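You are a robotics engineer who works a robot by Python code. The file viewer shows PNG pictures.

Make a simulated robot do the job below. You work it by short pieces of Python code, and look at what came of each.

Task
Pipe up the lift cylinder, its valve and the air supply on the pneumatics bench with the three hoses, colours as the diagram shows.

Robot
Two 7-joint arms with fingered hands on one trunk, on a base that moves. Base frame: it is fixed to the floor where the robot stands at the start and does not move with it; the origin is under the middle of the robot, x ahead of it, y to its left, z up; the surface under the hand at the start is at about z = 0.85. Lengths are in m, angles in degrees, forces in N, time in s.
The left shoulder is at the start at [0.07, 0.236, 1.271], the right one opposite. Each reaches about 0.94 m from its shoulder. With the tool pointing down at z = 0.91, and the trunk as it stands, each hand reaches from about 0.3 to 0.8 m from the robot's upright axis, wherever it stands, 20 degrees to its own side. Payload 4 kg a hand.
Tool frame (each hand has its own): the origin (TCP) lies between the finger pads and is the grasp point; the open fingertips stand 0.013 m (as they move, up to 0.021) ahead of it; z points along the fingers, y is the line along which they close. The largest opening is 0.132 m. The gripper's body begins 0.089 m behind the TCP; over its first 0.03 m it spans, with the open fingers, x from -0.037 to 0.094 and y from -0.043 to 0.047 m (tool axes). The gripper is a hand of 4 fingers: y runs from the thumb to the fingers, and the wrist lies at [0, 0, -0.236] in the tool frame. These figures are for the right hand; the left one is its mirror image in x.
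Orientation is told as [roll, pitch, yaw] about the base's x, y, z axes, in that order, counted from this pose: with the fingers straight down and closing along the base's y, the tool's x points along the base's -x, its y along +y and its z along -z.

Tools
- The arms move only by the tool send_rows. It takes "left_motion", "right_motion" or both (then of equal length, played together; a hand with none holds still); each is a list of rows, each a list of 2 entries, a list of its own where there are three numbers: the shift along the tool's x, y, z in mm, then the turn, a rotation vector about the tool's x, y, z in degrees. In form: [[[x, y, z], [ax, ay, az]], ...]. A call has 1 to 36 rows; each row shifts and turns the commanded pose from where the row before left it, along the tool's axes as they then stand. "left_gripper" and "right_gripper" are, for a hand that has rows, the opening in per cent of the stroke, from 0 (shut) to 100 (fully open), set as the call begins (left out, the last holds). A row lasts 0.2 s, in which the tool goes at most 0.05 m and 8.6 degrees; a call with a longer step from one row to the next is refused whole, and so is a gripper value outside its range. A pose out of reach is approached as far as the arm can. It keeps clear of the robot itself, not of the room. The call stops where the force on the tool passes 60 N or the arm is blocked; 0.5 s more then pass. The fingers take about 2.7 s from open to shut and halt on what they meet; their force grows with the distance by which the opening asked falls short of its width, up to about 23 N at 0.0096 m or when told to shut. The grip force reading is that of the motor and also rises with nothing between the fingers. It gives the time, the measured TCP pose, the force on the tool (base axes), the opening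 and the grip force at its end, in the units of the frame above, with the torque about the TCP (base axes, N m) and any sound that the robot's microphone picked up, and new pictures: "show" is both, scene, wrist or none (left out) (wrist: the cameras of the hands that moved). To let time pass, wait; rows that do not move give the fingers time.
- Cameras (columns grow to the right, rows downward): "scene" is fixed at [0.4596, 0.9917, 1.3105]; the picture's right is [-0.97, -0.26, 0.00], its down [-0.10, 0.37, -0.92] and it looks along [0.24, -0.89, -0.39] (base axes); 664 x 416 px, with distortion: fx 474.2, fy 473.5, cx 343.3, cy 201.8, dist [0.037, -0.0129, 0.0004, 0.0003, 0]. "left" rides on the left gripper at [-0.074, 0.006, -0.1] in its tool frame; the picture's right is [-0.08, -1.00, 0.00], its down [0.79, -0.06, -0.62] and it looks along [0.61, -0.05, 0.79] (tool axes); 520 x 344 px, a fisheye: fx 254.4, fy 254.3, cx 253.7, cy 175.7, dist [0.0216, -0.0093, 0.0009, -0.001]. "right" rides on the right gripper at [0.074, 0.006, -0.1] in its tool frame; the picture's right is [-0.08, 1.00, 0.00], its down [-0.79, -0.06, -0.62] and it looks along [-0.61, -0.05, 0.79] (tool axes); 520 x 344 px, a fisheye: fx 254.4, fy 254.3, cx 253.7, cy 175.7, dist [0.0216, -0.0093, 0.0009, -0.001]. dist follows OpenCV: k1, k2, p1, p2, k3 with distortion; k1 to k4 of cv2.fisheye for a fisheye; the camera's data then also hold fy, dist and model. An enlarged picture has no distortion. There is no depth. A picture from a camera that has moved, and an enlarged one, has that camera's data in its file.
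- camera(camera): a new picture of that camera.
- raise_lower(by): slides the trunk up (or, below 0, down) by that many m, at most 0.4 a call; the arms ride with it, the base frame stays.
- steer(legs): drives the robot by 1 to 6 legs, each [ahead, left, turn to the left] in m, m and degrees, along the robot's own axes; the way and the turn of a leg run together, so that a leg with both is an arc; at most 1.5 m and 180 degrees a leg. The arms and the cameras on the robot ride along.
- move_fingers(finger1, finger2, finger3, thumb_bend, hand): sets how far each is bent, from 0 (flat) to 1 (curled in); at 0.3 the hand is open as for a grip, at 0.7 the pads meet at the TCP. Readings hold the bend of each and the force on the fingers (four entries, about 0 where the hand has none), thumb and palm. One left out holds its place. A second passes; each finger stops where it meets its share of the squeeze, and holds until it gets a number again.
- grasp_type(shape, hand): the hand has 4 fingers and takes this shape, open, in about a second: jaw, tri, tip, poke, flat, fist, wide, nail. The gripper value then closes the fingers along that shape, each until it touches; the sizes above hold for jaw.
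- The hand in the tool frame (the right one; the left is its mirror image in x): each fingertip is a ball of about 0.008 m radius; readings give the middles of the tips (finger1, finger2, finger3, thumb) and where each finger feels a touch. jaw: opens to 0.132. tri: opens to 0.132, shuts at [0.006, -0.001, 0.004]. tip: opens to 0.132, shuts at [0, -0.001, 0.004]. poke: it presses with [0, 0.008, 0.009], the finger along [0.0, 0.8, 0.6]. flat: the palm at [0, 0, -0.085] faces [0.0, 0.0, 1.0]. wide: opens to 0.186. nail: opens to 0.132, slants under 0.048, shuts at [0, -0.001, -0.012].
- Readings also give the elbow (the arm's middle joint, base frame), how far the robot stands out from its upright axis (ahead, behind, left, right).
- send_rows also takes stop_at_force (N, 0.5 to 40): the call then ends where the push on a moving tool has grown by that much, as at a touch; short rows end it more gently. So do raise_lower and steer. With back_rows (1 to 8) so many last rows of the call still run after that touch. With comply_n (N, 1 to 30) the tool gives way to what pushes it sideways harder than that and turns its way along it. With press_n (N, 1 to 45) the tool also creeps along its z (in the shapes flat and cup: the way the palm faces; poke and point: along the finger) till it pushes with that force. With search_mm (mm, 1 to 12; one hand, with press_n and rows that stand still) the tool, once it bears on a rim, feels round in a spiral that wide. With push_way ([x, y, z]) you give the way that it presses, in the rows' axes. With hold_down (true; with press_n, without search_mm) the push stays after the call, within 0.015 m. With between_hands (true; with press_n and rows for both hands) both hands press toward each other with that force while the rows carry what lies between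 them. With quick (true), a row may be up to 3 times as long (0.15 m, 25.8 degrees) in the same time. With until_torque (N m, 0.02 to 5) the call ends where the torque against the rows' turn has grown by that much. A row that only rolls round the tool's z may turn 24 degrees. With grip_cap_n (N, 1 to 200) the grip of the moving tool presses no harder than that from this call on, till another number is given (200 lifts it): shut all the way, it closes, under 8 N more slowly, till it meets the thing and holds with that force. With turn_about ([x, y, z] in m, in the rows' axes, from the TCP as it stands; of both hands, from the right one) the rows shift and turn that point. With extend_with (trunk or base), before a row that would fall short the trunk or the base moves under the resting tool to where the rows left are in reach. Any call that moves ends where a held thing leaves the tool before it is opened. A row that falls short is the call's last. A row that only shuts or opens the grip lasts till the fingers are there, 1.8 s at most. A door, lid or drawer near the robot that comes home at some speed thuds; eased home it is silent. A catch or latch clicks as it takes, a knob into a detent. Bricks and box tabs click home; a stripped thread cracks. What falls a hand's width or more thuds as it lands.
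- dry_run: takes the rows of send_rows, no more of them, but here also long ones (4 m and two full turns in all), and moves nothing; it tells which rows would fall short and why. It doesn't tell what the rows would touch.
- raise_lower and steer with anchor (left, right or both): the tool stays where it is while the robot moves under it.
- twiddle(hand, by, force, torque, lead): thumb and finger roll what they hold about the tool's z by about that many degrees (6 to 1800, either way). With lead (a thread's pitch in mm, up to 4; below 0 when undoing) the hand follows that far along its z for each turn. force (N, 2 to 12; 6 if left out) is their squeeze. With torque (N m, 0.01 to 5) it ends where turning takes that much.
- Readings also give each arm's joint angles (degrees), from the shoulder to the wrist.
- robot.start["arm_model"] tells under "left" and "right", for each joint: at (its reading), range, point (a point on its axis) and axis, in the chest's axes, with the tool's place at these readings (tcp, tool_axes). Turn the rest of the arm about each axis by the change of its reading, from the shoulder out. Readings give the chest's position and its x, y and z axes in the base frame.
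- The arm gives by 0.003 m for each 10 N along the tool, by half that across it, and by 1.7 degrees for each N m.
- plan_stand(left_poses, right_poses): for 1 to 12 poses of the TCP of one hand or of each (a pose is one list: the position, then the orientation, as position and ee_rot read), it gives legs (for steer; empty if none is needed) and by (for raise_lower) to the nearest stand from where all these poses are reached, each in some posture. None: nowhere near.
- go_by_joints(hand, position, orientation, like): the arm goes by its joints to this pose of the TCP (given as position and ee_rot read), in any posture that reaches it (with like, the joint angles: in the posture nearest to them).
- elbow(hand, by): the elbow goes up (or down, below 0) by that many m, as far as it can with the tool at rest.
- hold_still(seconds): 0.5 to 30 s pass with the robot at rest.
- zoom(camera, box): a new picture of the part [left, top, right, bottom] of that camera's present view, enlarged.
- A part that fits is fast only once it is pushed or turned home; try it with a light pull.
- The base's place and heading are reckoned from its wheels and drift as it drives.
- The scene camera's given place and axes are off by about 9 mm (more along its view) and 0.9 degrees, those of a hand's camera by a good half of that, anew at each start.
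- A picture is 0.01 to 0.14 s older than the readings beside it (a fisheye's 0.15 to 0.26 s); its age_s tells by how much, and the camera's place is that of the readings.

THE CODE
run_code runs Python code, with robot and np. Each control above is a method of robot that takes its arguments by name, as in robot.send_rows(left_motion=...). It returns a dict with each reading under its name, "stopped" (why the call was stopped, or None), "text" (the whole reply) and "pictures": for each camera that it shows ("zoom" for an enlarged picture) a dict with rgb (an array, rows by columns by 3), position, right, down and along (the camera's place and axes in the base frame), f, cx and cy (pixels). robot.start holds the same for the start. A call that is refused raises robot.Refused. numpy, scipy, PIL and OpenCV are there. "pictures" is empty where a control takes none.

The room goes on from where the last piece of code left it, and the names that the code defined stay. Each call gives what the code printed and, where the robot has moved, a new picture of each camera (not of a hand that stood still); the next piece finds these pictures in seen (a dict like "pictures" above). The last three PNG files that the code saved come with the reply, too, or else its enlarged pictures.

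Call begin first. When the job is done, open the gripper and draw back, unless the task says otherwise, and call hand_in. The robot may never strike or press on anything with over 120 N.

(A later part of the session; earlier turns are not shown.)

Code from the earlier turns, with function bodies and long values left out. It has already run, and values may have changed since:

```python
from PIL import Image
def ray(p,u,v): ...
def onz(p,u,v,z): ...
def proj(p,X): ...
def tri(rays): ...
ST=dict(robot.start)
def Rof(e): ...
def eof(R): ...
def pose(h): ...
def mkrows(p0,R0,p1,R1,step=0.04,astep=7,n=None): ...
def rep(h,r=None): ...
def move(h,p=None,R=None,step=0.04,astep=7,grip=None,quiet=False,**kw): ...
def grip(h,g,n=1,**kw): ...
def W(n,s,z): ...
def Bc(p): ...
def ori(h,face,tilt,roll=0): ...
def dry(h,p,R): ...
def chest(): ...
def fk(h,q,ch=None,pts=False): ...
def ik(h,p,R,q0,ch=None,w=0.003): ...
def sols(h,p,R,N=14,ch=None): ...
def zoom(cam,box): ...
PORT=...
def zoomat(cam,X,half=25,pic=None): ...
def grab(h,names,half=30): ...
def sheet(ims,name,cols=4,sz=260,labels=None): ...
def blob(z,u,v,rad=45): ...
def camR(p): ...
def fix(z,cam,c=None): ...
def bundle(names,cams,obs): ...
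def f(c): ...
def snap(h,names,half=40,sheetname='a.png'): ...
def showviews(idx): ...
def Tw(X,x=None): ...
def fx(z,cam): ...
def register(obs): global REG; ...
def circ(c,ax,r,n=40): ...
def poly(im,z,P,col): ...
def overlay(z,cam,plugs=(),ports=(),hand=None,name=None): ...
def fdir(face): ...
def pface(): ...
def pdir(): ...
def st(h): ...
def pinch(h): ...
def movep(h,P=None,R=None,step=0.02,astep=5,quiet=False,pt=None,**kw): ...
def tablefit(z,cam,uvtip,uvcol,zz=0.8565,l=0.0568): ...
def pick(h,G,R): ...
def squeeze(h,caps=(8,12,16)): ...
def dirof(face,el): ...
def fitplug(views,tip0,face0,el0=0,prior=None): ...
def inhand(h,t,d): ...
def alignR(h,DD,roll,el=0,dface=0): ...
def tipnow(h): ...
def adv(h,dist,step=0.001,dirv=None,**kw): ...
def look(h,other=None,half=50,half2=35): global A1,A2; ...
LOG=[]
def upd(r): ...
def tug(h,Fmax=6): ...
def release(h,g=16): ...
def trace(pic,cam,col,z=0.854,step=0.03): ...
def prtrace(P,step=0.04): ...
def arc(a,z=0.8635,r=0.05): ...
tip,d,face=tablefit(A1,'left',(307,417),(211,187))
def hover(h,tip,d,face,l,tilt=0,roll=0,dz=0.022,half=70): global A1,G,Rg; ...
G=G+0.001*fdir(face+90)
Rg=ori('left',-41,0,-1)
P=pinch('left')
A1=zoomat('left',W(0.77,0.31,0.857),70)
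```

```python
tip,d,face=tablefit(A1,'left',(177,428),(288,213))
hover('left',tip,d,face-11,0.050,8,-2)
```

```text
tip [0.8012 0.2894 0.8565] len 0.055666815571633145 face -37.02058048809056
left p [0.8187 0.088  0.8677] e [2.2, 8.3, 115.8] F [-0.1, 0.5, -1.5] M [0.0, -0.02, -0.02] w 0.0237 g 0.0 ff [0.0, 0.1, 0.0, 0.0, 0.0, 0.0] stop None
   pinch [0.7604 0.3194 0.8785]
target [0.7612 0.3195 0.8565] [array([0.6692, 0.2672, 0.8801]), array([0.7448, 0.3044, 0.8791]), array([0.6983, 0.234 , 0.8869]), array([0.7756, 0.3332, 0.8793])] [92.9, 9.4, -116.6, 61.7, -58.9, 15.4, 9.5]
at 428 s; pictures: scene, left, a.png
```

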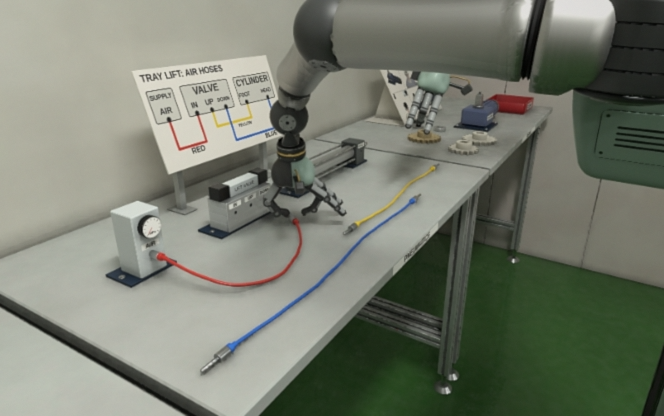

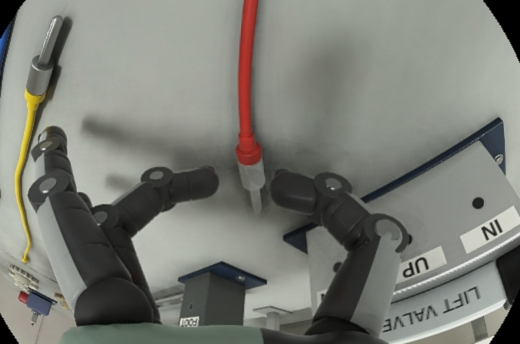

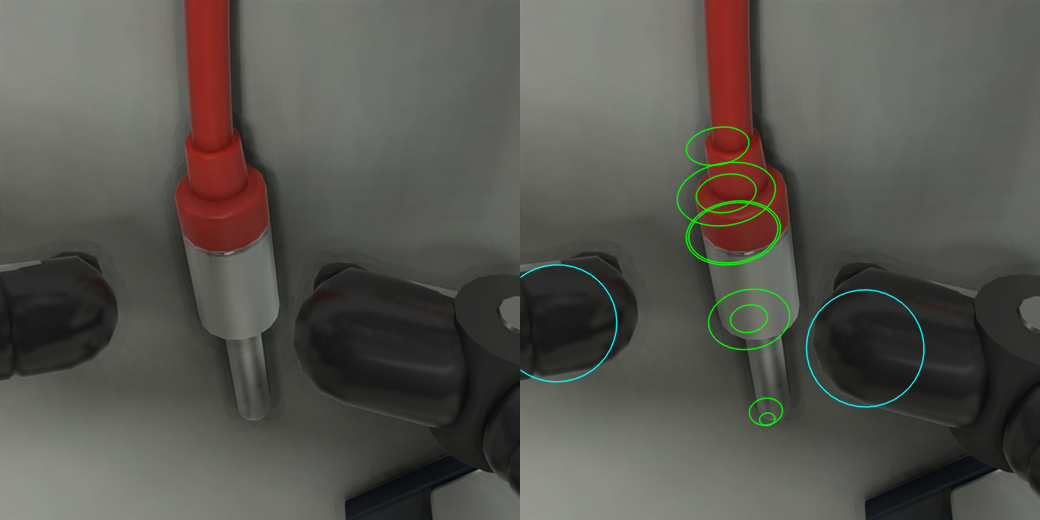

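```python
pick('left',G,Rg)
squeeze('left',(8,12,16))
A1=zoomat('left',pinch('left')+0.012*d,70);A2=zoomat('scene',pinch('left'),40)
```

```text
left p [0.8217 0.0877 0.8474] e [2.0, 7.7, 116.1] F [0.1, -0.9, 2.5] M [0.06, -0.03, 0.01] w 0.0243 g 0.0 ff [0.1, 0.1, 0.0, 0.0, 3.1, 0.1] stop None
   tips [[-0.0222, 0.1012, -0.0116], [0.0006, 0.02, -0.0104], [0.0224, 0.1019, -0.0118], [0.0, -0.0218, -0.0131]] touch [None, None, None, [-0.0053, -0.0179, -0.0043]] mean [0.54, -0.25, 1.29]
left p [0.8206 0.0866 0.849 ] e [2.5, 7.7, 116.1] F [-1.7, -0.9, 3.8] M [-0.12, 0.32, -0.03] w 0.0095 g 5.1 ff [2.4, 3.7, 1.6, 0.0, 3.5, 0.0] stop None
   tips [[-0.0231, 0.0962, -0.0069], [-0.0008, 0.0114, -0.011], [0.0232, 0.0868, -0.001], [-0.0006, -0.0156, -0.0126]] touch [[-0.0238, 0.0966, 0.0004], [-0.0009, 0.0051, -0.0114], [0.0222, 0.0875, 0.0055], [0.0006, -0.0081, -0.011]] mean [-1.56, -0.6, 3.36]
None
left p [0.8223 0.0877 0.8737] e [2.1, 7.7, 116.0] F [-0.4, -0.5, -0.1] M [0.03, -0.01, -0.01] w 0.0092 g 5.3 ff [0.1, 3.7, 0.0, 0.0, 3.6, 0.1] stop None
   tips [[-0.0223, 0.0919, -0.0019], [-0.0008, 0.0114, -0.011], [0.0234, 0.0838, 0.0012], [-0.0006, -0.0156, -0.0126]] touch [None, [-0.0012, 0.0051, -0.0105], None, [0.0, -0.0089, -0.0105]] mean [-0.06, -0.3, -0.09]
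8 0.008 [0.0, 6.7, 0.0, 0.0, 6.3, 0.0] [None, [-0.0006, 0.0049, -0.0102], None, [0.0003, -0.0089, -0.011]] None
12 0.0067 [0.1, 10.5, 0.0, 0.0, 10.2, 0.1] [None, [-0.0011, 0.0049, -0.0108], None, [-0.0002, -0.0089, -0.0116]] None
16 0.0066 [0.0, 13.2, 0.0, 0.0, 13.3, 0.0] [None, [-0.0005, 0.0052, -0.0103], None, [0.0004, -0.0077, -0.0115]] None
at 441 s; pictures: scene, left, 653_zoom.png, 655_zoom.png
```

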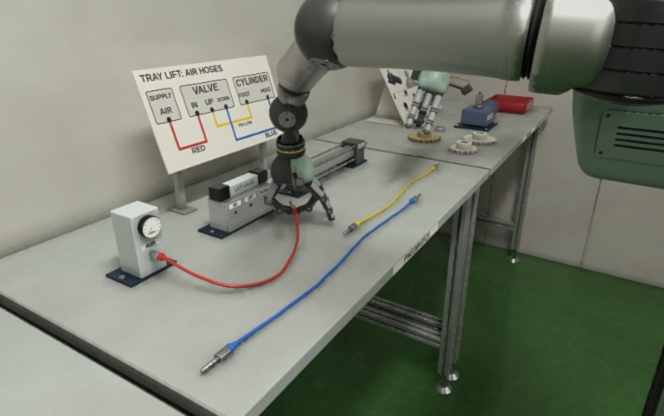

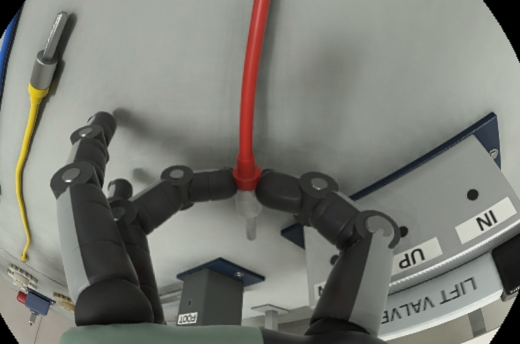

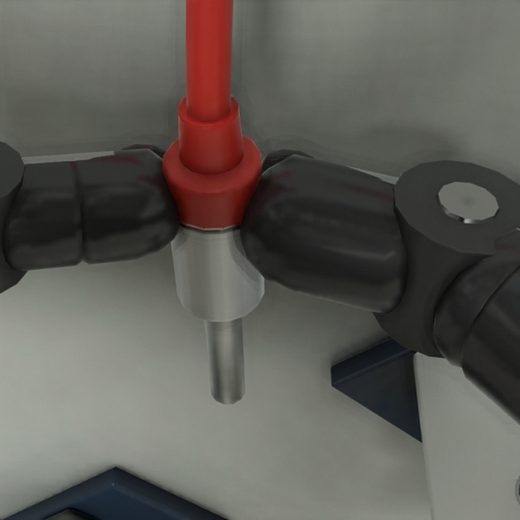

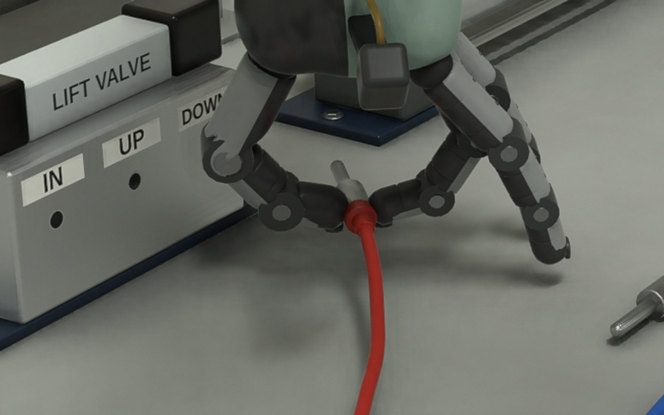

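```python
CUR='IN';pf=pface()
movep('left',W(0.755,0.37,0.895),ori('left',-28,8,-2),step=0.008,astep=3,stop_at_force=5,quiet=True)
movep('left',PORT['IN']-0.075*pdir(),ori('left',pf-11,8,-2),step=0.008,astep=3,stop_at_force=5);st('left');print(ST['left_joint angles'])
move('right',W(0.74,0.05,1.0),ori('right',60,20),quiet=True)
move('right',W(0.80,0.17,0.97),ori('right',85,25));print(ST['right_joint angles']);upd(robot.hold_still(seconds=0.7))
X=pinch('left')+0.03*pdir()
A1=zoomat('left',X,65);A2=zoomat('scene',X,40);A3=zoomat('right',X,40)
```

```text
left p [0.8541 0.1785 0.8848] e [2.0, 8.0, 154.4] F [0.0, 0.5, 0.0] M [-0.01, 0.03, 0.01] w 0.0061 g 16.2 ff [0.0, 12.9, 0.0, 0.0, 12.9, 0.0] stop None
   pinch [0.767  0.4158 0.8956]
left p [0.8541 0.1785 0.8848] e [2.0, 8.0, 154.4] F [0.0, 0.5, 0.0] M [-0.01, 0.03, 0.01] w 0.0061 g 16.2 ff [0.0, 12.9, 0.0, 0.0, 12.9, 0.0] stop None
   tips [[-0.0228, 0.0783, 0.0029], [0.0001, 0.0102, -0.0114], [0.0227, 0.0775, 0.0035], [0.0001, -0.0148, -0.0129]] touch [None, [-0.0007, 0.0051, -0.0089], None, [-0.0004, -0.0081, -0.0116]] mean [0.14, -0.05, -0.48]
[91.9, 22.2, -108.3, 69.4, -66.4, 4.0, 40.2]
right p [ 0.8158 -0.0597  0.9706] e [-0.1, -24.8, 68.4] F [-1.2, 0.9, 0.6] M [-0.02, -0.03, 0.02] w 0.022 g 0.1 ff [0.1, 0.0, 0.0, 0.0, 0.0, 0.1] stop None
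[101.1, 19.1, -118.6, 60.4, -50.5, 36.6, -32.6]
at 451 s; pictures: scene, right, left, 663_zoom.png, 665_zoom.png, 667_zoom.png
```

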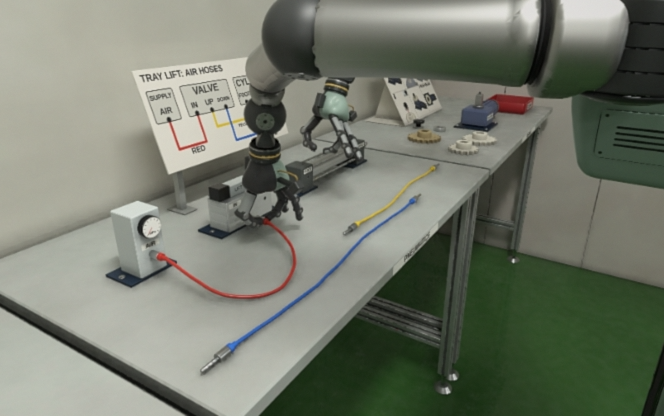

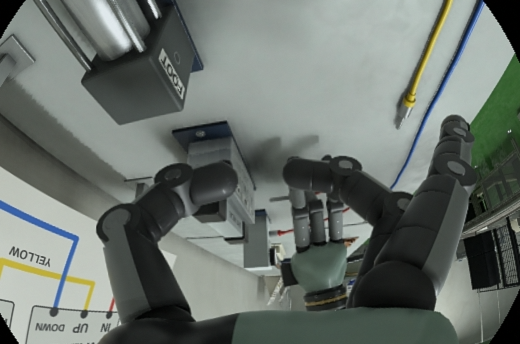

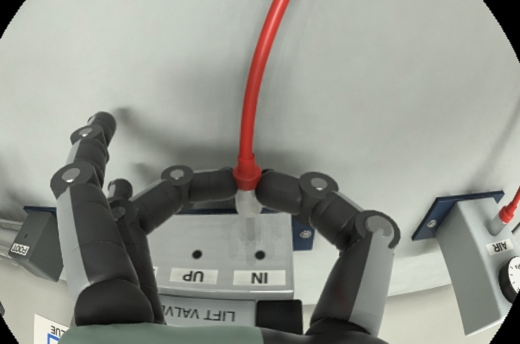

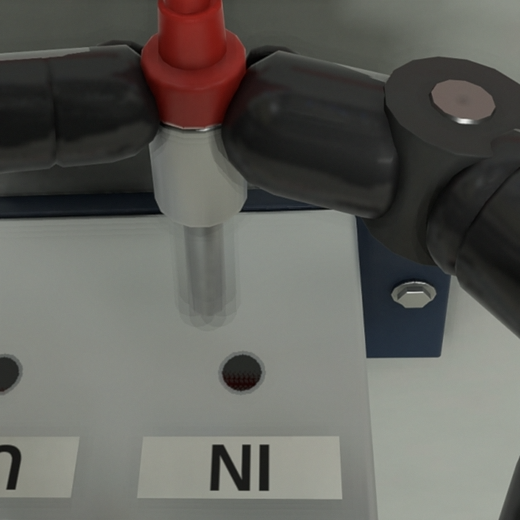

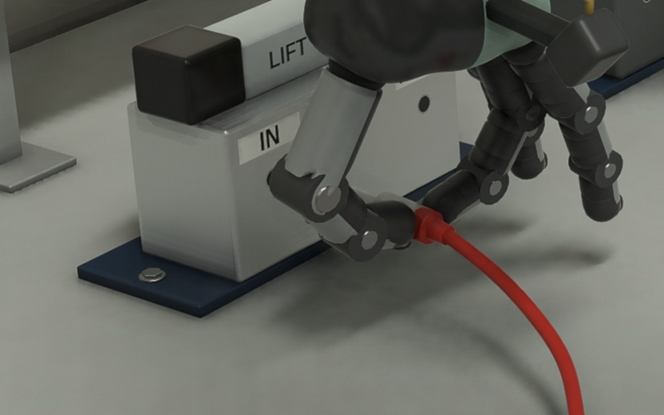

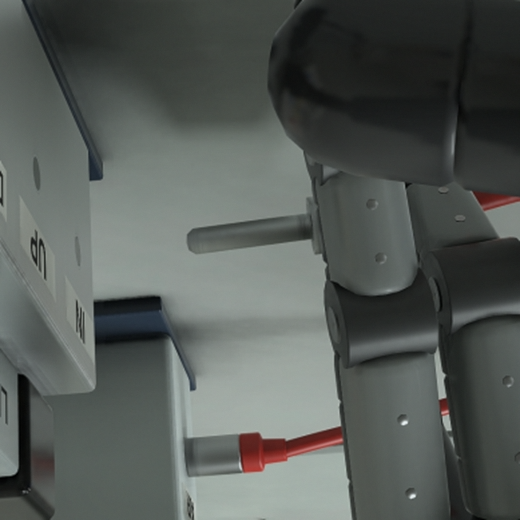

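```python
def anchor(z,cam,uv,k=None):
    o,r=ray(fx(z,cam),*uv);X=PORT[k or CUR];e=(X-o)-np.dot(X-o,r)*r
    print('anchor',cam,Bc(e)*1000);z=dict(z);z['position']=np.array(z['position'])+e;return z
B1=anchor(A1,'left',(242,372));B3=anchor(A3,'right',(78,251))
tip,d=fitplug([(B1,'left',[('p',0.001,(208,312)),('c',0.049,0.0074,(190,129)),('c',0.029,0.007,(200,226)),('e',0.007,(154,185)),('e',0.007,(246,195)),('e',0.0032,(183,240)),('e',0.0032,(224,240)),('a',(190,10))]),
  (B3,'right',[('p',0.0,(187,241)),('p',0.029,(312,226)),('a',(250,234))])],pinch('left')+0.05*pdir(),pf)
TT,DD=inhand('left',tip,d);print(Bc(PORT[CUR]),pf)
overlay(B1,'left',[(tip,d)],[CUR],name='a.png');overlay(B3,'right',[(tip,d)],[CUR],name='b.png');
```

```text
anchor left [ 0.1005 -0.6372  0.2984]
anchor right [-1.0323 -0.1926 -0.925 ]
tip [0.8147 0.4146 0.8966] face -3.1 el 4.8 res [-0.4 -1.3  0.3  0.2  0.1 -0.3 -0.2 -0.1  0.1 -0.  -0.8  0.3 -0.1 -0.   0.4  0.9 -0.3]
in tool [ 0.0464 -0.0068 -0.0041] [ 0.9933 -0.1045  0.05  ] pinch at l= 0.04696022031888992 off [0.0005 0.0045 0.0004]
[0.842  0.4187 0.8943] 1.4300254156474077
at 451 s; pictures: a.png, b.png
```

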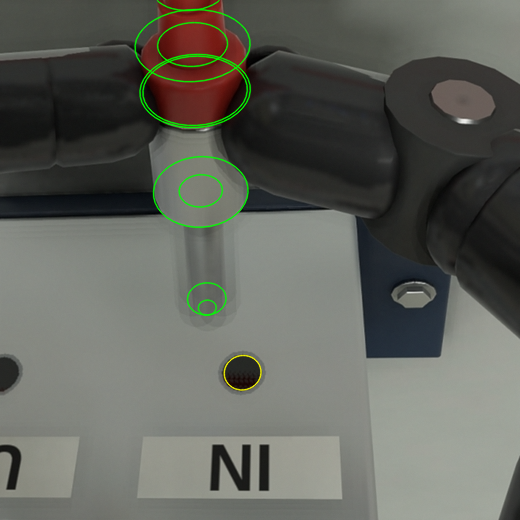

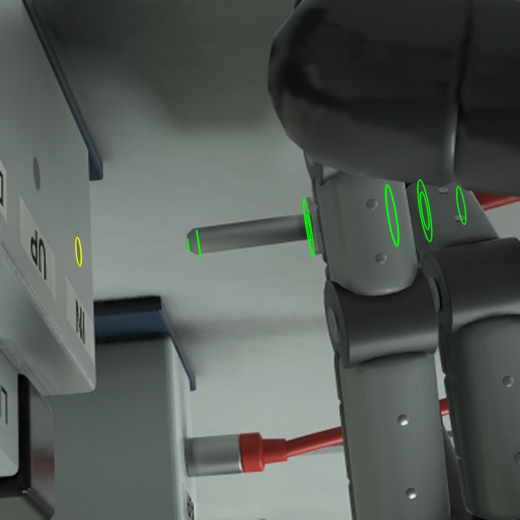

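```python
def approach(h,other,roll=0,gap=0.007,half2=30):
    global A1,A2
    Ra=alignR(h,DD,roll)
    movep(h,PORT[CUR]-0.018*pdir(),Ra,pt=TT,astep=2,step=0.005,stop_at_force=5,quiet=True)
    movep(h,PORT[CUR]-gap*pdir(),Ra,pt=TT,astep=2,step=0.003,stop_at_force=3);upd(robot.hold_still(seconds=0.7))
    tip,d=tipnow(h);print('tip-port',Bc(tip-PORT[CUR])*1000,ST[h+'_joint angles'])
    A1=zoomat(h,tip-0.012*d,45)
    Image.fromarray(np.hstack([A1['rgb'],overlay(A1,h,[(tip,d)],[CUR])])).save('a.png')
    if other:
        A2=zoomat(other,tip-0.01*d,half2)
        Image.fromarray(np.hstack([A2['rgb'],overlay(A2,other,[(tip,d)],[CUR])])).save('b.png')
approach('left','right',-3)
```

```text
left p [0.875  0.1725 0.8885] e [3.1, 3.5, 159.0] F [-0.7, -0.2, -0.4] M [0.01, 0.03, -0.01] w 0.006 g 16.5 ff [0.1, 12.8, 0.0, 0.0, 13.0, 0.0] stop None
   pinch [0.7895 0.416  0.8994]
tip-port [-5.6973 -1.3143  0.8606] [91.3, 14.9, -109.6, 53.5, -70.1, 12.5, 37.0]
at 454 s; pictures: scene, left, a.png, b.png
```

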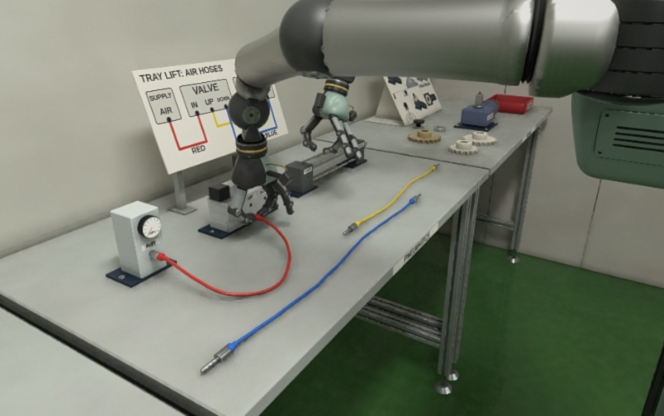

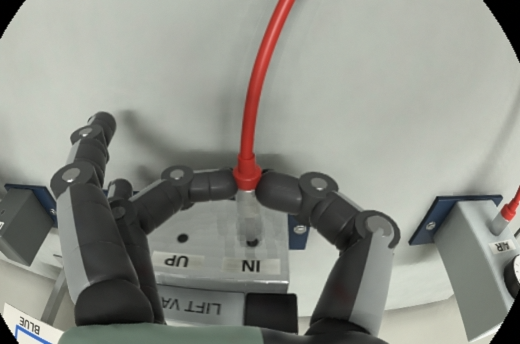

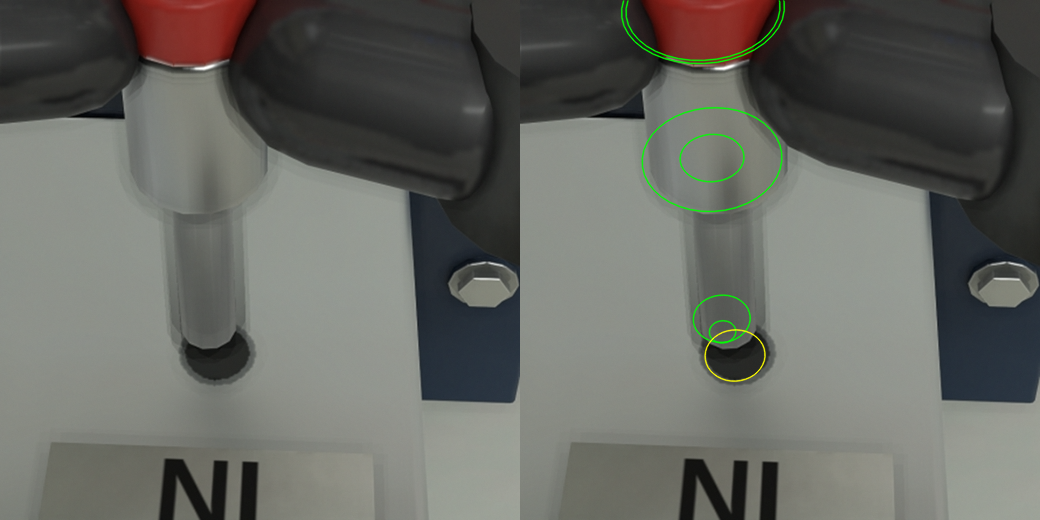

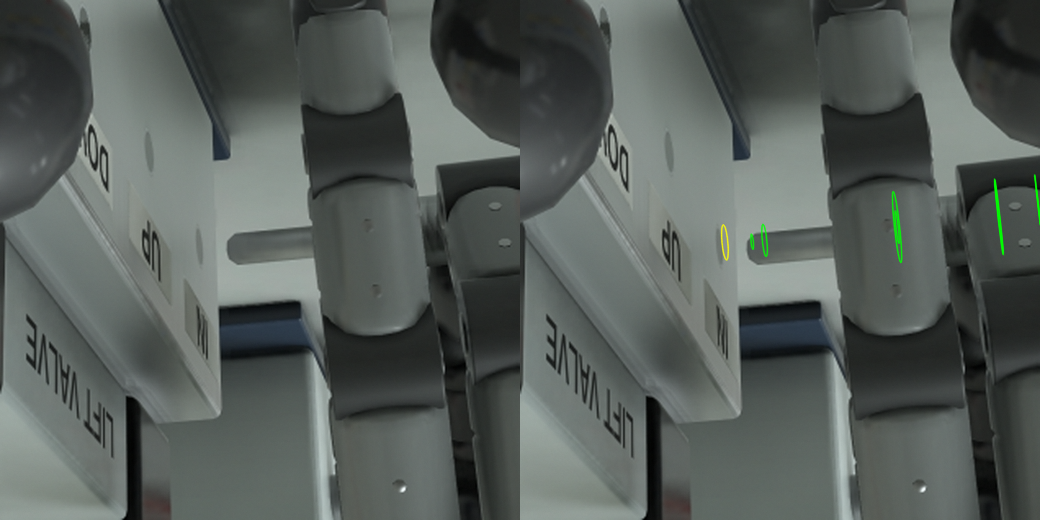

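```python
def nudge(h,dn,ds,dz,n=2):
    v=pose(h)[1].T@W(dn,ds,dz)/n
    return upd(robot.send_rows(**{h+'_motion':[[list(map(float,v)),[0,0,0]]]*n}))
nudge('left',1,0.6,-1.2)
r=adv('left',0.018,stop_at_force=4)
look('left','right')
```

```text
adv 0.018 tip-port [11.3211 -0.4135 -1.3002] F [-2.9133  0.1174 -0.67  ] M [ 0.0018 -0.0412  0.03  ] ff [0.1, 13.0, 0.1, 0.0, 12.9, 0.0] w 0.0062 stopped in row 18 (left hand): the force on the tool changed by as much as was asked; the commanded pose now lies on the row's line, as far along as the tool got []
at 460 s; pictures: scene, left, a.png, b.png
```

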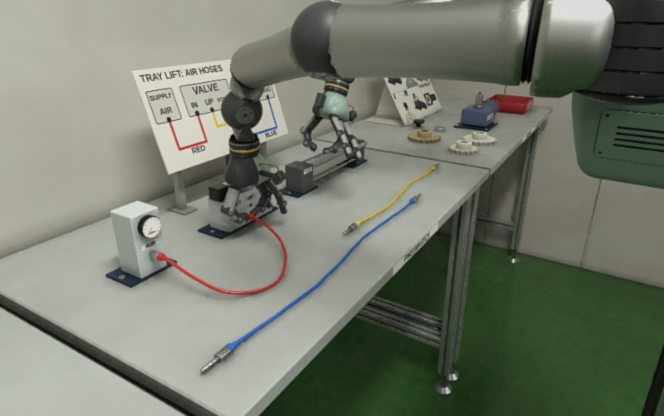

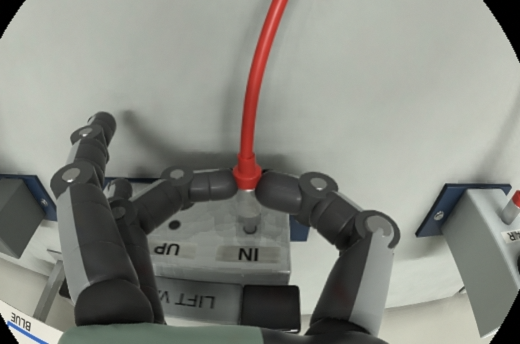

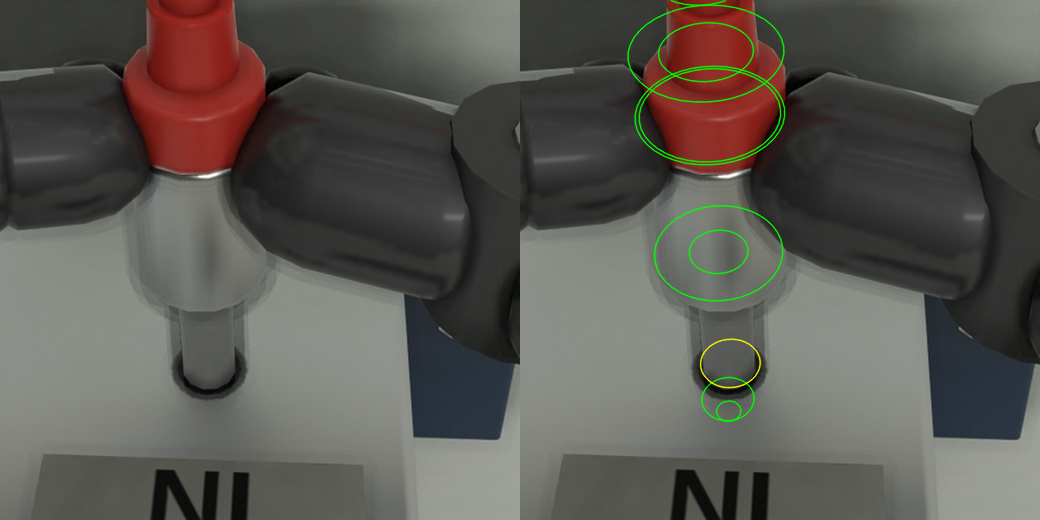

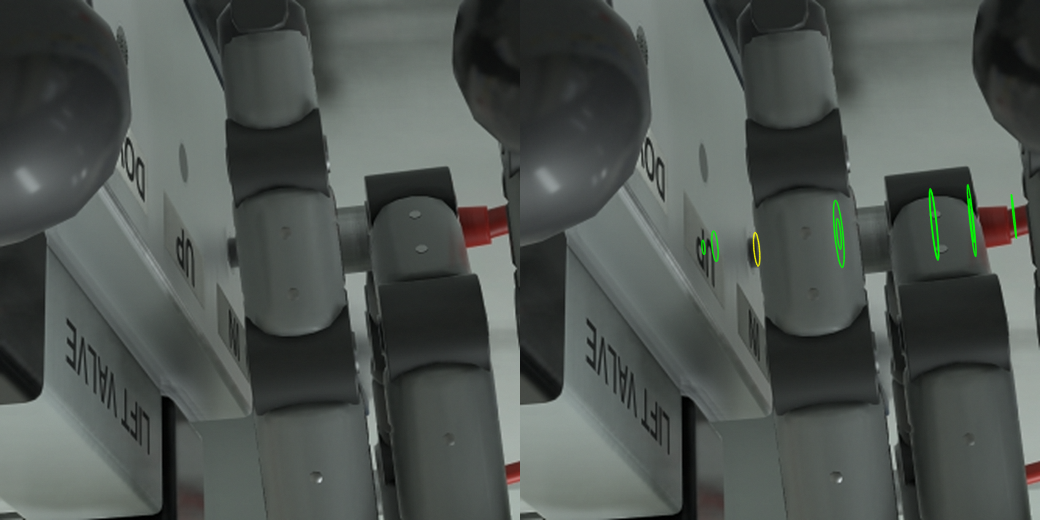

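```python
def seat(h,n=20,Fmax=20,step=0.0015):
    snapped=False;extra=0
    for i in range(n):
        k=len(LOG);r=adv(h,step,step=step/2)
        if any('snap' in t for t in LOG[k:]): snapped=True
        F=Bc(ST[h+'_mean force']);ff=ST[h+'_finger forces']
        if snapped: extra+=1
        if F[0]<-Fmax or r['stopped'] or extra>1 or max(ff[0],ff[2],ff[5])>1.5: break
    print('snapped',snapped,ST[h+'_touch']);return snapped
squeeze('left',(200,))
seat('left',8)
look('left','right')
```

```text
200 0.0054 [0.1, 19.3, 0.0, 0.0, 20.0, 0.0] [None, [-0.0011, 0.0047, -0.0107], None, [0.0016, -0.0084, -0.0101]] None
adv 0.0015 tip-port [12.9157 -1.2696 -1.0124] F [-4.2701  0.7897 -0.36  ] M [ 0.0046 -0.0508  0.05  ] ff [0.1, 19.2, 0.0, 0.0, 20.6, 0.0] w 0.0054 None []
adv 0.0015 tip-port [13.6691  0.0967 -0.8928] F [-2.549  -0.0563 -0.36  ] M [-0.0412 -0.0018  0.02  ] ff [0.0, 19.1, 0.1, 0.1, 20.3, 0.1] w 0.0053 None []
adv 0.0015 tip-port [13.8201  0.2438 -0.9002] F [-3.9588 -0.015  -0.43  ] M [ 0.0277 -0.0231  0.04  ] ff [0.0, 19.1, 0.0, 0.1, 20.0, 0.0] w 0.0053 None []
adv 0.0015 tip-port [16.8794  0.5261  0.0072] F [-4.1309  1.1647 -0.74  ] M [ 0.0181 -0.0259  0.06  ] ff [0.1, 19.2, 0.1, 0.0, 21.0, 0.1] w 0.0053 None []
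adv 0.0015 tip-port [17.9695  0.0147 -1.4928] F [-6.1178  0.5136 -0.22  ] M [ 0.043  -0.0394  0.03  ] ff [0.0, 19.4, 0.0, 0.0, 20.0, 0.0] w 0.0053 None []
adv 0.0015 tip-port [19.4341  1.1531 -2.1733] F [-7.5894 -0.1518 -0.33  ] M [-0.0146 -0.0565  0.07  ] ff [0.0, 20.5, 0.0, 0.0, 21.0, 0.0] w 0.0051 None []
adv 0.0015 tip-port [19.8275  0.9426 -2.022 ] F [-9.0098  1.2631 -0.68  ] M [ 0.038 -0.093  0.09 ] ff [0.1, 20.2, 0.0, 0.0, 21.8, 0.1] w 0.005 None []
adv 0.0015 tip-port [19.6563  1.6859 -0.8147] F [-14.0673   1.2251  -0.26  ] M [-0.0359 -0.1254  0.13  ] ff [0.1, 19.9, 0.1, 0.0, 22.8, 0.0] w 0.005 None []
snapped False [None, [-0.001, 0.0049, -0.0082], None, [0.001, -0.0076, -0.0087]]
at 471 s; pictures: scene, left, a.png, b.png
```

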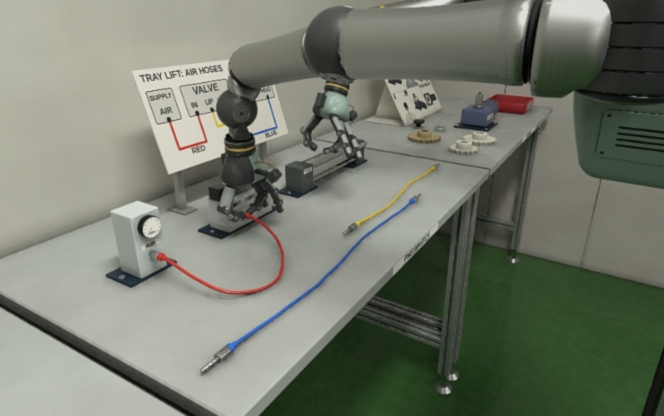

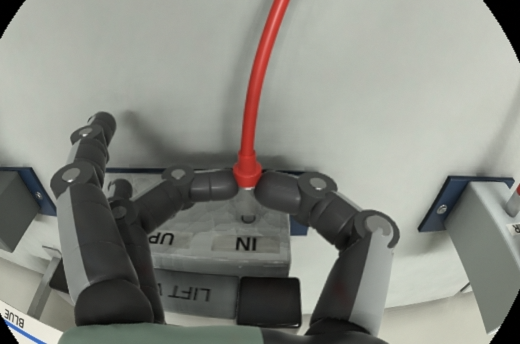

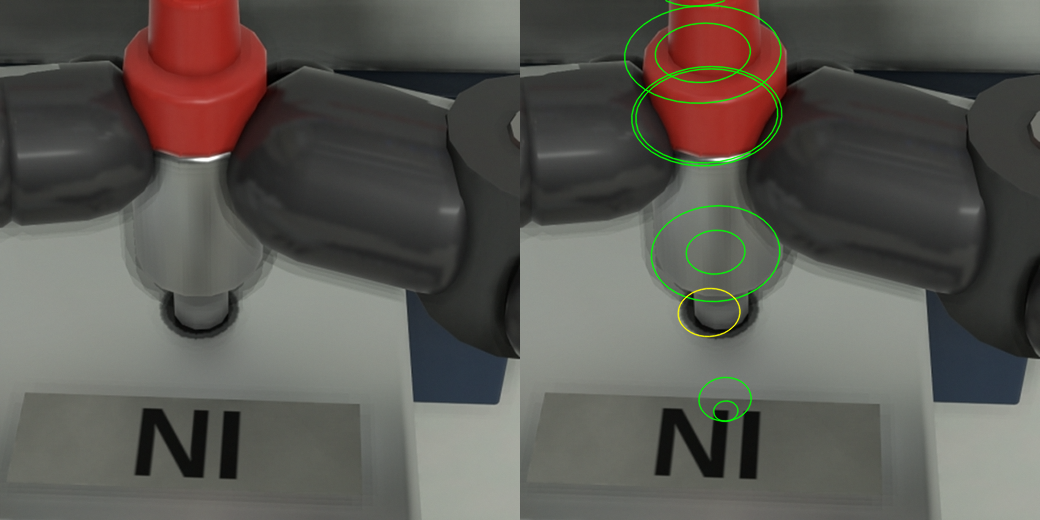

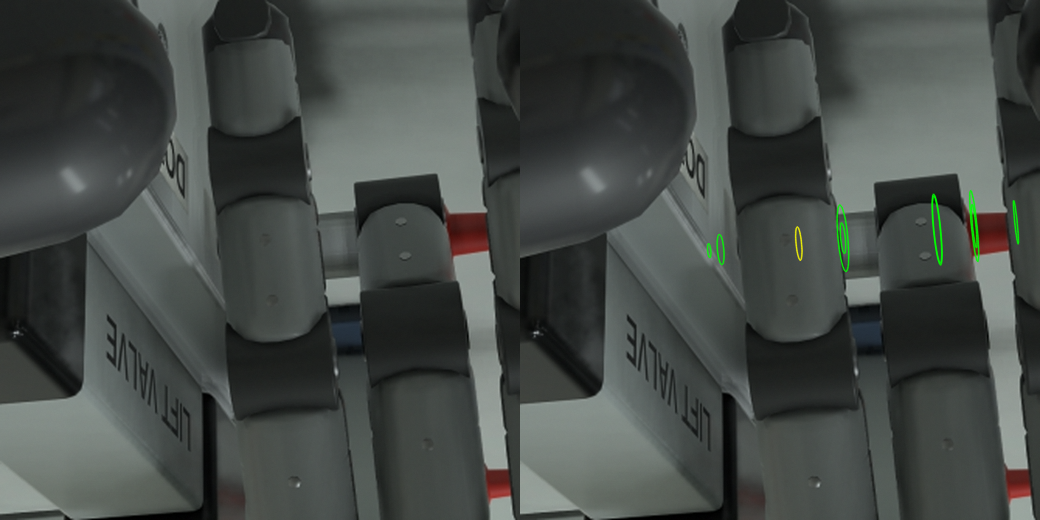

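```python
def ease(h):
    for i in range(8):
        if Bc(ST[h+'_mean force'])[0]>-3: break
        adv(h,-0.0012,step=0.0006)
ease('left')
grip('left',15,n=7);upd(robot.hold_still(seconds=0.5));st('left')
adv('left',-0.018,step=0.003,stop_at_force=4)
A1=zoomat('left',PORT[CUR]-0.03*pdir(),55);A2=zoomat('scene',PORT[CUR]-0.03*pdir(),40)
print(Bc(pinch('left')-PORT[CUR]))
```

```text
adv -0.0012 tip-port [19.619   1.621  -0.6537] F [-9.6465  0.772  -0.04  ] M [ 0.0256 -0.0863  0.08  ] ff [0.1, 20.3, 0.0, 0.1, 22.3, 0.0] w 0.005 None []
adv -0.0012 tip-port [19.4261  1.5578 -0.7415] F [-6.0333  0.862  -0.46  ] M [-0.0298 -0.0401  0.09  ] ff [0.0, 20.5, 0.0, 0.0, 22.5, 0.0] w 0.005 None []
adv -0.0012 tip-port [19.2625  1.722  -0.6611] F [-3.0007 -0.2214 -0.12  ] M [ 0.0181 -0.0259  0.08  ] ff [0.0, 21.0, 0.0, 0.0, 21.8, 0.1] w 0.005 None []
adv -0.0012 tip-port [20.9823  0.1516 -0.1733] F [ 3.2994  1.0086 -0.55  ] M [-0.0181  0.0259  0.04  ] ff [0.0, 19.6, 0.1, 0.0, 21.8, 0.0] w 0.0043 None []
left p [0.8981 0.1661 0.887 ] e [3.0, 3.2, 159.1] F [0.1, 0.3, -0.8] M [-0.01, 0.0, -0.01] w 0.0214 g 0.1 ff [0.1, 0.0, 0.0, 0.1, 0.0, 0.0] stop None
   tips [[-0.0237, 0.1014, -0.0094], [0.0002, 0.0179, -0.0101], [0.0228, 0.1032, -0.0123], [0.0002, -0.0205, -0.0134]] touch [None, [-0.001, 0.0049, -0.0091], None, [0.0007, -0.0078, -0.0092]] mean [-0.11, 0.24, 0.06]
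adv -0.018 tip-port [-0.1584  0.6899 -1.6733] F [-0.1129 -0.2525  0.07  ] M [0.0135 0.0249 0.03  ] ff [0.0, 0.0, 0.1, 0.0, 0.1, 0.1] w 0.0214 None []
[-0.0471 -0.0006  0.0029]
at 482 s; pictures: scene, left, 721_zoom.png, 723_zoom.png
```

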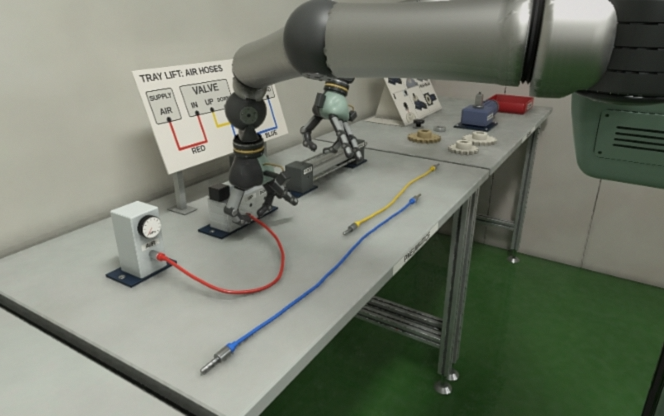

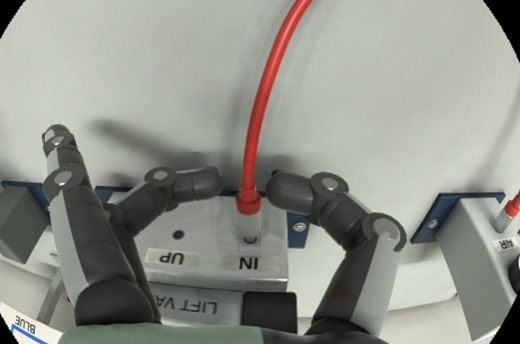

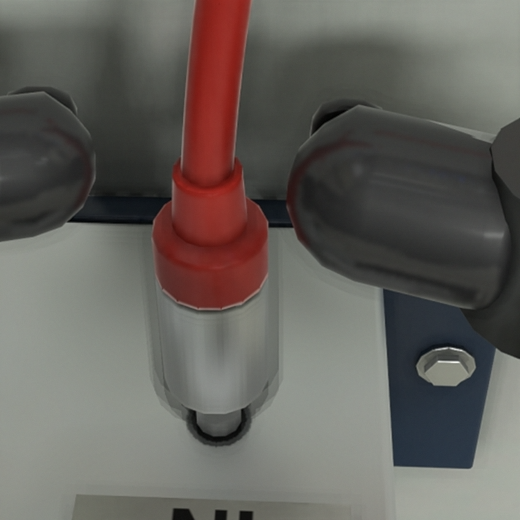

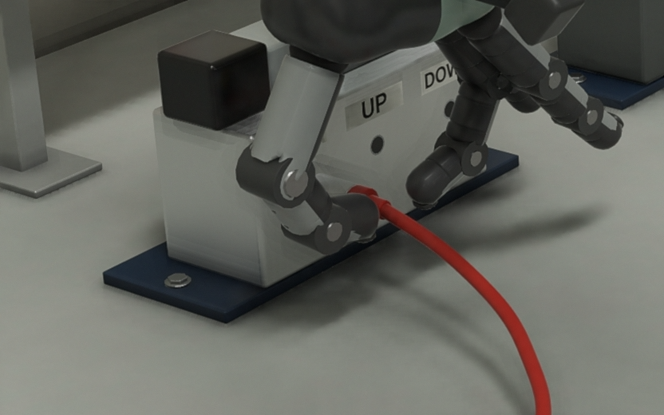

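```python
nudge('left',2.5,1.2,-0.5,n=3)
r=grip('left',0,n=10,grip_cap_n=6);upd(robot.hold_still(seconds=0.6));st('left')
squeeze('left',(12,200))
A1=zoomat('left',PORT[CUR]-0.03*pdir(),55)
```

```text
left p [0.8818 0.1722 0.8862] e [3.0, 3.1, 159.1] F [-0.9, -1.3, 0.1] M [0.01, 0.0, 0.0] w 0.0029 g 6.1 ff [0.0, 4.4, 0.0, 0.0, 3.3, 0.0] stop None
   tips [[-0.0225, 0.08, 0.003], [-0.0003, 0.0084, -0.0111], [0.0227, 0.0784, 0.0027], [0.0003, -0.0129, -0.0141]] touch [None, [0.0011, 0.0019, -0.0093], None, [0.0017, -0.0046, -0.0101]] mean [-0.86, -1.35, 0.11]
12 0.002 [0.0, 7.4, 0.0, 0.1, 6.3, 0.1] [None, [0.0008, 0.0018, -0.0102], None, [0.001, -0.0045, -0.0093]] None
200 0.001 [0.0, 12.9, 0.1, 0.1, 13.9, 0.0] [None, [0.0009, 0.0015, -0.01], None, [0.001, -0.0056, -0.0112]] None
at 490 s; pictures: scene, left, 733_zoom.png
```

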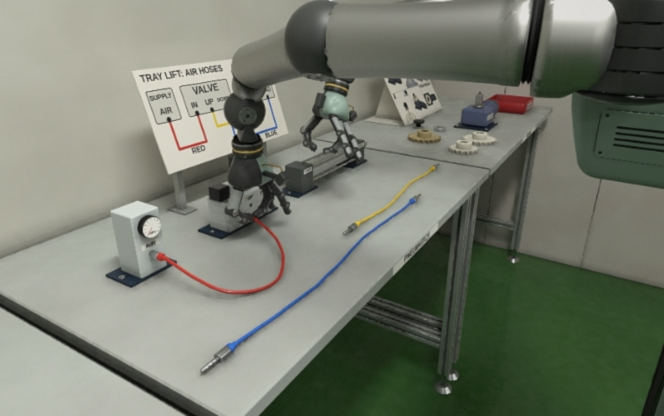

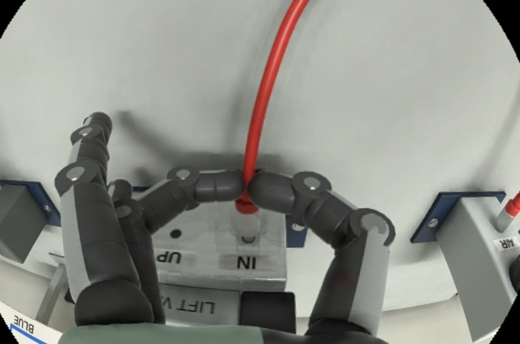

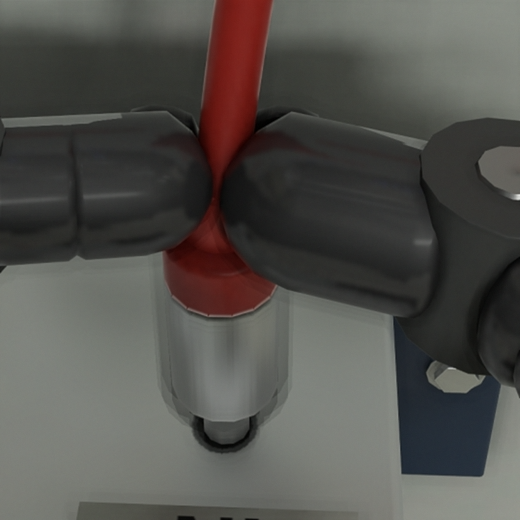

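```python
seat('left',16,Fmax=24)
A1=zoomat('left',PORT[CUR]-0.025*pdir(),55)
```

```text
adv 0.0015 tip-port [ 1.4883  0.4375 -1.8415] F [-5.9413  0.3051  0.48  ] M [-0.049  -0.0458  0.02  ] ff [0.0, 13.7, 0.0, 0.0, 15.1, 0.1] w 0.001 None []
adv 0.0015 tip-port [ 1.8044  0.4268 -2.0415] F [-8.3256 -0.5888  0.52  ] M [-0.033  -0.1349  0.07  ] ff [0.1, 14.2, 0.1, 0.1, 15.2, 0.1] w 0.001 None []
adv 0.0015 tip-port [ 2.3336  1.105  -1.6415] F [-12.066   -0.3201   0.59  ] M [-0.0128 -0.0977  0.05  ] ff [0.0, 13.9, 0.0, 0.0, 15.5, 0.0] w 0.0009 None []
adv 0.0015 tip-port [ 2.633   0.5426 -3.122 ] F [-16.312   -0.5975   0.66  ] M [ 0.0042 -0.1552  0.07  ] ff [0.1, 14.3, 0.0, 0.1, 15.8, 0.0] w 0.0009 None []
adv 0.0015 tip-port [ 7.0939 -0.7607 -1.1415] F [-12.8348   0.0571   0.2   ] M [-0.0206 -0.1417  0.05  ] ff [0.0, 13.9, 0.0, 0.0, 15.8, 0.0] w 0.0005 None []
adv 0.0015 tip-port [ 7.3177  0.2443 -0.5415] F [-11.3643  -0.154   -0.22  ] M [ 0.0035 -0.0824  0.04  ] ff [0.0, 13.6, 0.0, 0.1, 15.6, 0.0] w 0.0006 None []
adv 0.0015 tip-port [ 7.408   0.5223 -1.5415] F [-12.8668  -0.8911   0.63  ] M [-0.0156 -0.0881  0.04  ] ff [0.1, 14.5, 0.1, 0.0, 15.2, 0.0] w 0.0006 None []
adv 0.0015 tip-port [ 9.4571  0.6312 -1.6342] F [-13.5873  -0.6769   1.46  ] M [ 0.0082 -0.1332  0.06  ] ff [0.0, 14.9, 0.0, 0.1, 15.8, 0.0] w 0.0006 None []
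adv 0.0015 tip-port [10.7947 -0.0216 -1.122 ] F [-13.7659  -1.0948   0.96  ] M [ 0.0025 -0.114   0.05  ] ff [0.0, 15.2, 0.0, 0.1, 15.7, 0.0] w 0.0006 None []
SOUND heard snap
SOUND: heard: snap
adv 0.0015 tip-port [11.8033  0.7986 -1.822 ] F [-15.0635  -1.2915   1.61  ] M [ 0.0273 -0.1275  0.08  ] ff [0.0, 16.1, 0.0, 0.1, 15.7, 0.0] w 0.0006 None []
adv 0.0015 tip-port [13.3374  1.253  -2.222 ] F [-15.8621  -0.9544   2.08  ] M [-0.0206 -0.1417  0.08  ] ff [0.1, 16.9, 0.1, 0.1, 17.0, 0.0] w 0.0006 None []
snapped True [None, [0.0002, 0.002, -0.0088], None, [0.0014, -0.0048, -0.0088]]
at 502 s; pictures: scene, left, 758_zoom.png
```

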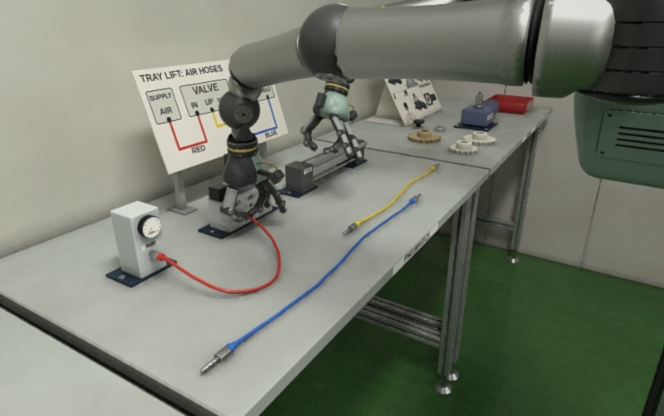

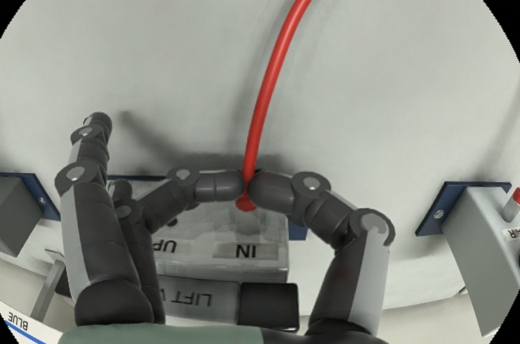

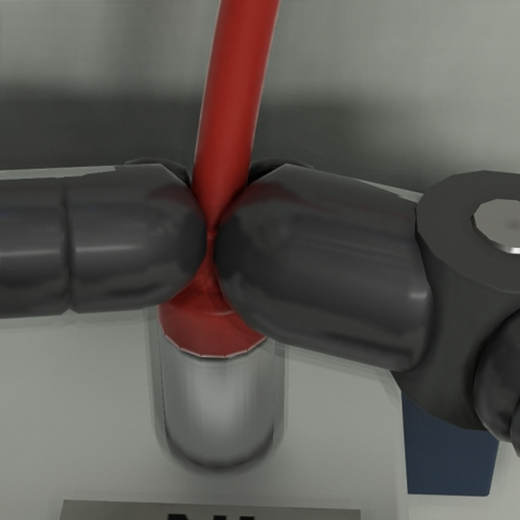

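```python
adv('left',0.0012,step=0.0006)
tug('left',4)
release('left')
A2=zoomat('right',PORT[CUR]-0.025*pdir(),30);A3=zoomat('scene',PORT[CUR]-0.025*pdir(),40)
```

```text
adv 0.0012 tip-port [13.348   1.2522 -2.2025] F [-17.8743  -1.978    0.74  ] M [-0.006  -0.0852  0.07  ] ff [0.1, 18.0, 0.0, 0.0, 17.7, 0.0] w 0.0006 None []
adv -0.0015 tip-port [13.348   1.2522 -2.2025] F [-16.0777  -0.9661   0.34  ] M [ 0.0188 -0.0987  0.08  ] ff [0.0, 18.8, 0.0, 0.0, 18.5, 0.0] w 0.0005 None []
adv -0.0015 tip-port [13.0221  1.2507 -1.8611] F [-9.9965 -1.8139  1.23  ] M [ 0.0075 -0.0604  0.04  ] ff [0.1, 18.8, 0.1, 0.1, 18.1, 0.0] w 0.0005 None []
adv -0.0015 tip-port [12.8243  1.275  -1.8611] F [-7.3995 -0.617   0.89  ] M [ 0.0057 -0.0192  0.04  ] ff [0.0, 18.4, 0.0, 0.0, 18.6, 0.0] w 0.0004 None []
adv -0.0015 tip-port [12.585  -0.2753 -1.3537] F [-2.9645 -0.8364  0.55  ] M [-0.0107 -0.0344  0.03  ] ff [0.0, 18.3, 0.1, 0.0, 18.3, 0.1] w 0.0004 None []
adv -0.0015 tip-port [12.2419 -0.3302 -1.1733] F [ 0.7509 -1.9365 -0.03  ] M [-0.0046  0.0508  0.02  ] ff [0.0, 18.5, 0.0, 0.1, 17.4, 0.0] w 0.0003 None []
adv -0.0015 tip-port [12.0218 -0.2911 -1.0733] F [ 3.8901 -2.1121  0.51  ] M [0.0281 0.0813 0.03  ] ff [0.1, 17.9, 0.0, 0.0, 17.2, 0.0] w 0.0003 None []
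adv -0.0015 tip-port [11.4675  0.4875 -0.9928] F [ 5.6784 -2.0935 -0.17  ] M [-0.0007  0.0728  0.01  ] ff [0.0, 17.5, 0.0, 0.0, 17.2, 0.0] w 0.0003 None []
adv 0.0015 tip-port [11.4785  0.4866 -1.0733] F [ 3.9374 -1.1803 -0.01  ] M [-0.0035  0.0824  0.01  ] ff [0.0, 17.2, 0.1, 0.0, 17.8, 0.0] w 0.0003 None []
left p [0.8844 0.1705 0.9161] e [3.1, 3.2, 159.1] F [0.0, 0.7, 0.7] M [0.0, -0.03, 0.01] w 0.022 g 0.1 ff [0.0, 0.0, 0.1, 0.0, 0.1, 0.0] stop None
left p [0.8441 0.1854 0.9774] e [3.1, 3.2, 159.1] F [0.6, -0.1, 0.6] M [0.01, 0.01, 0.02] w 0.022 g 0.0 ff [0.0, 0.0, 0.1, 0.0, 0.0, 0.0] stop None
at 520 s; pictures: scene, left, 783_zoom.png, 785_zoom.png
```

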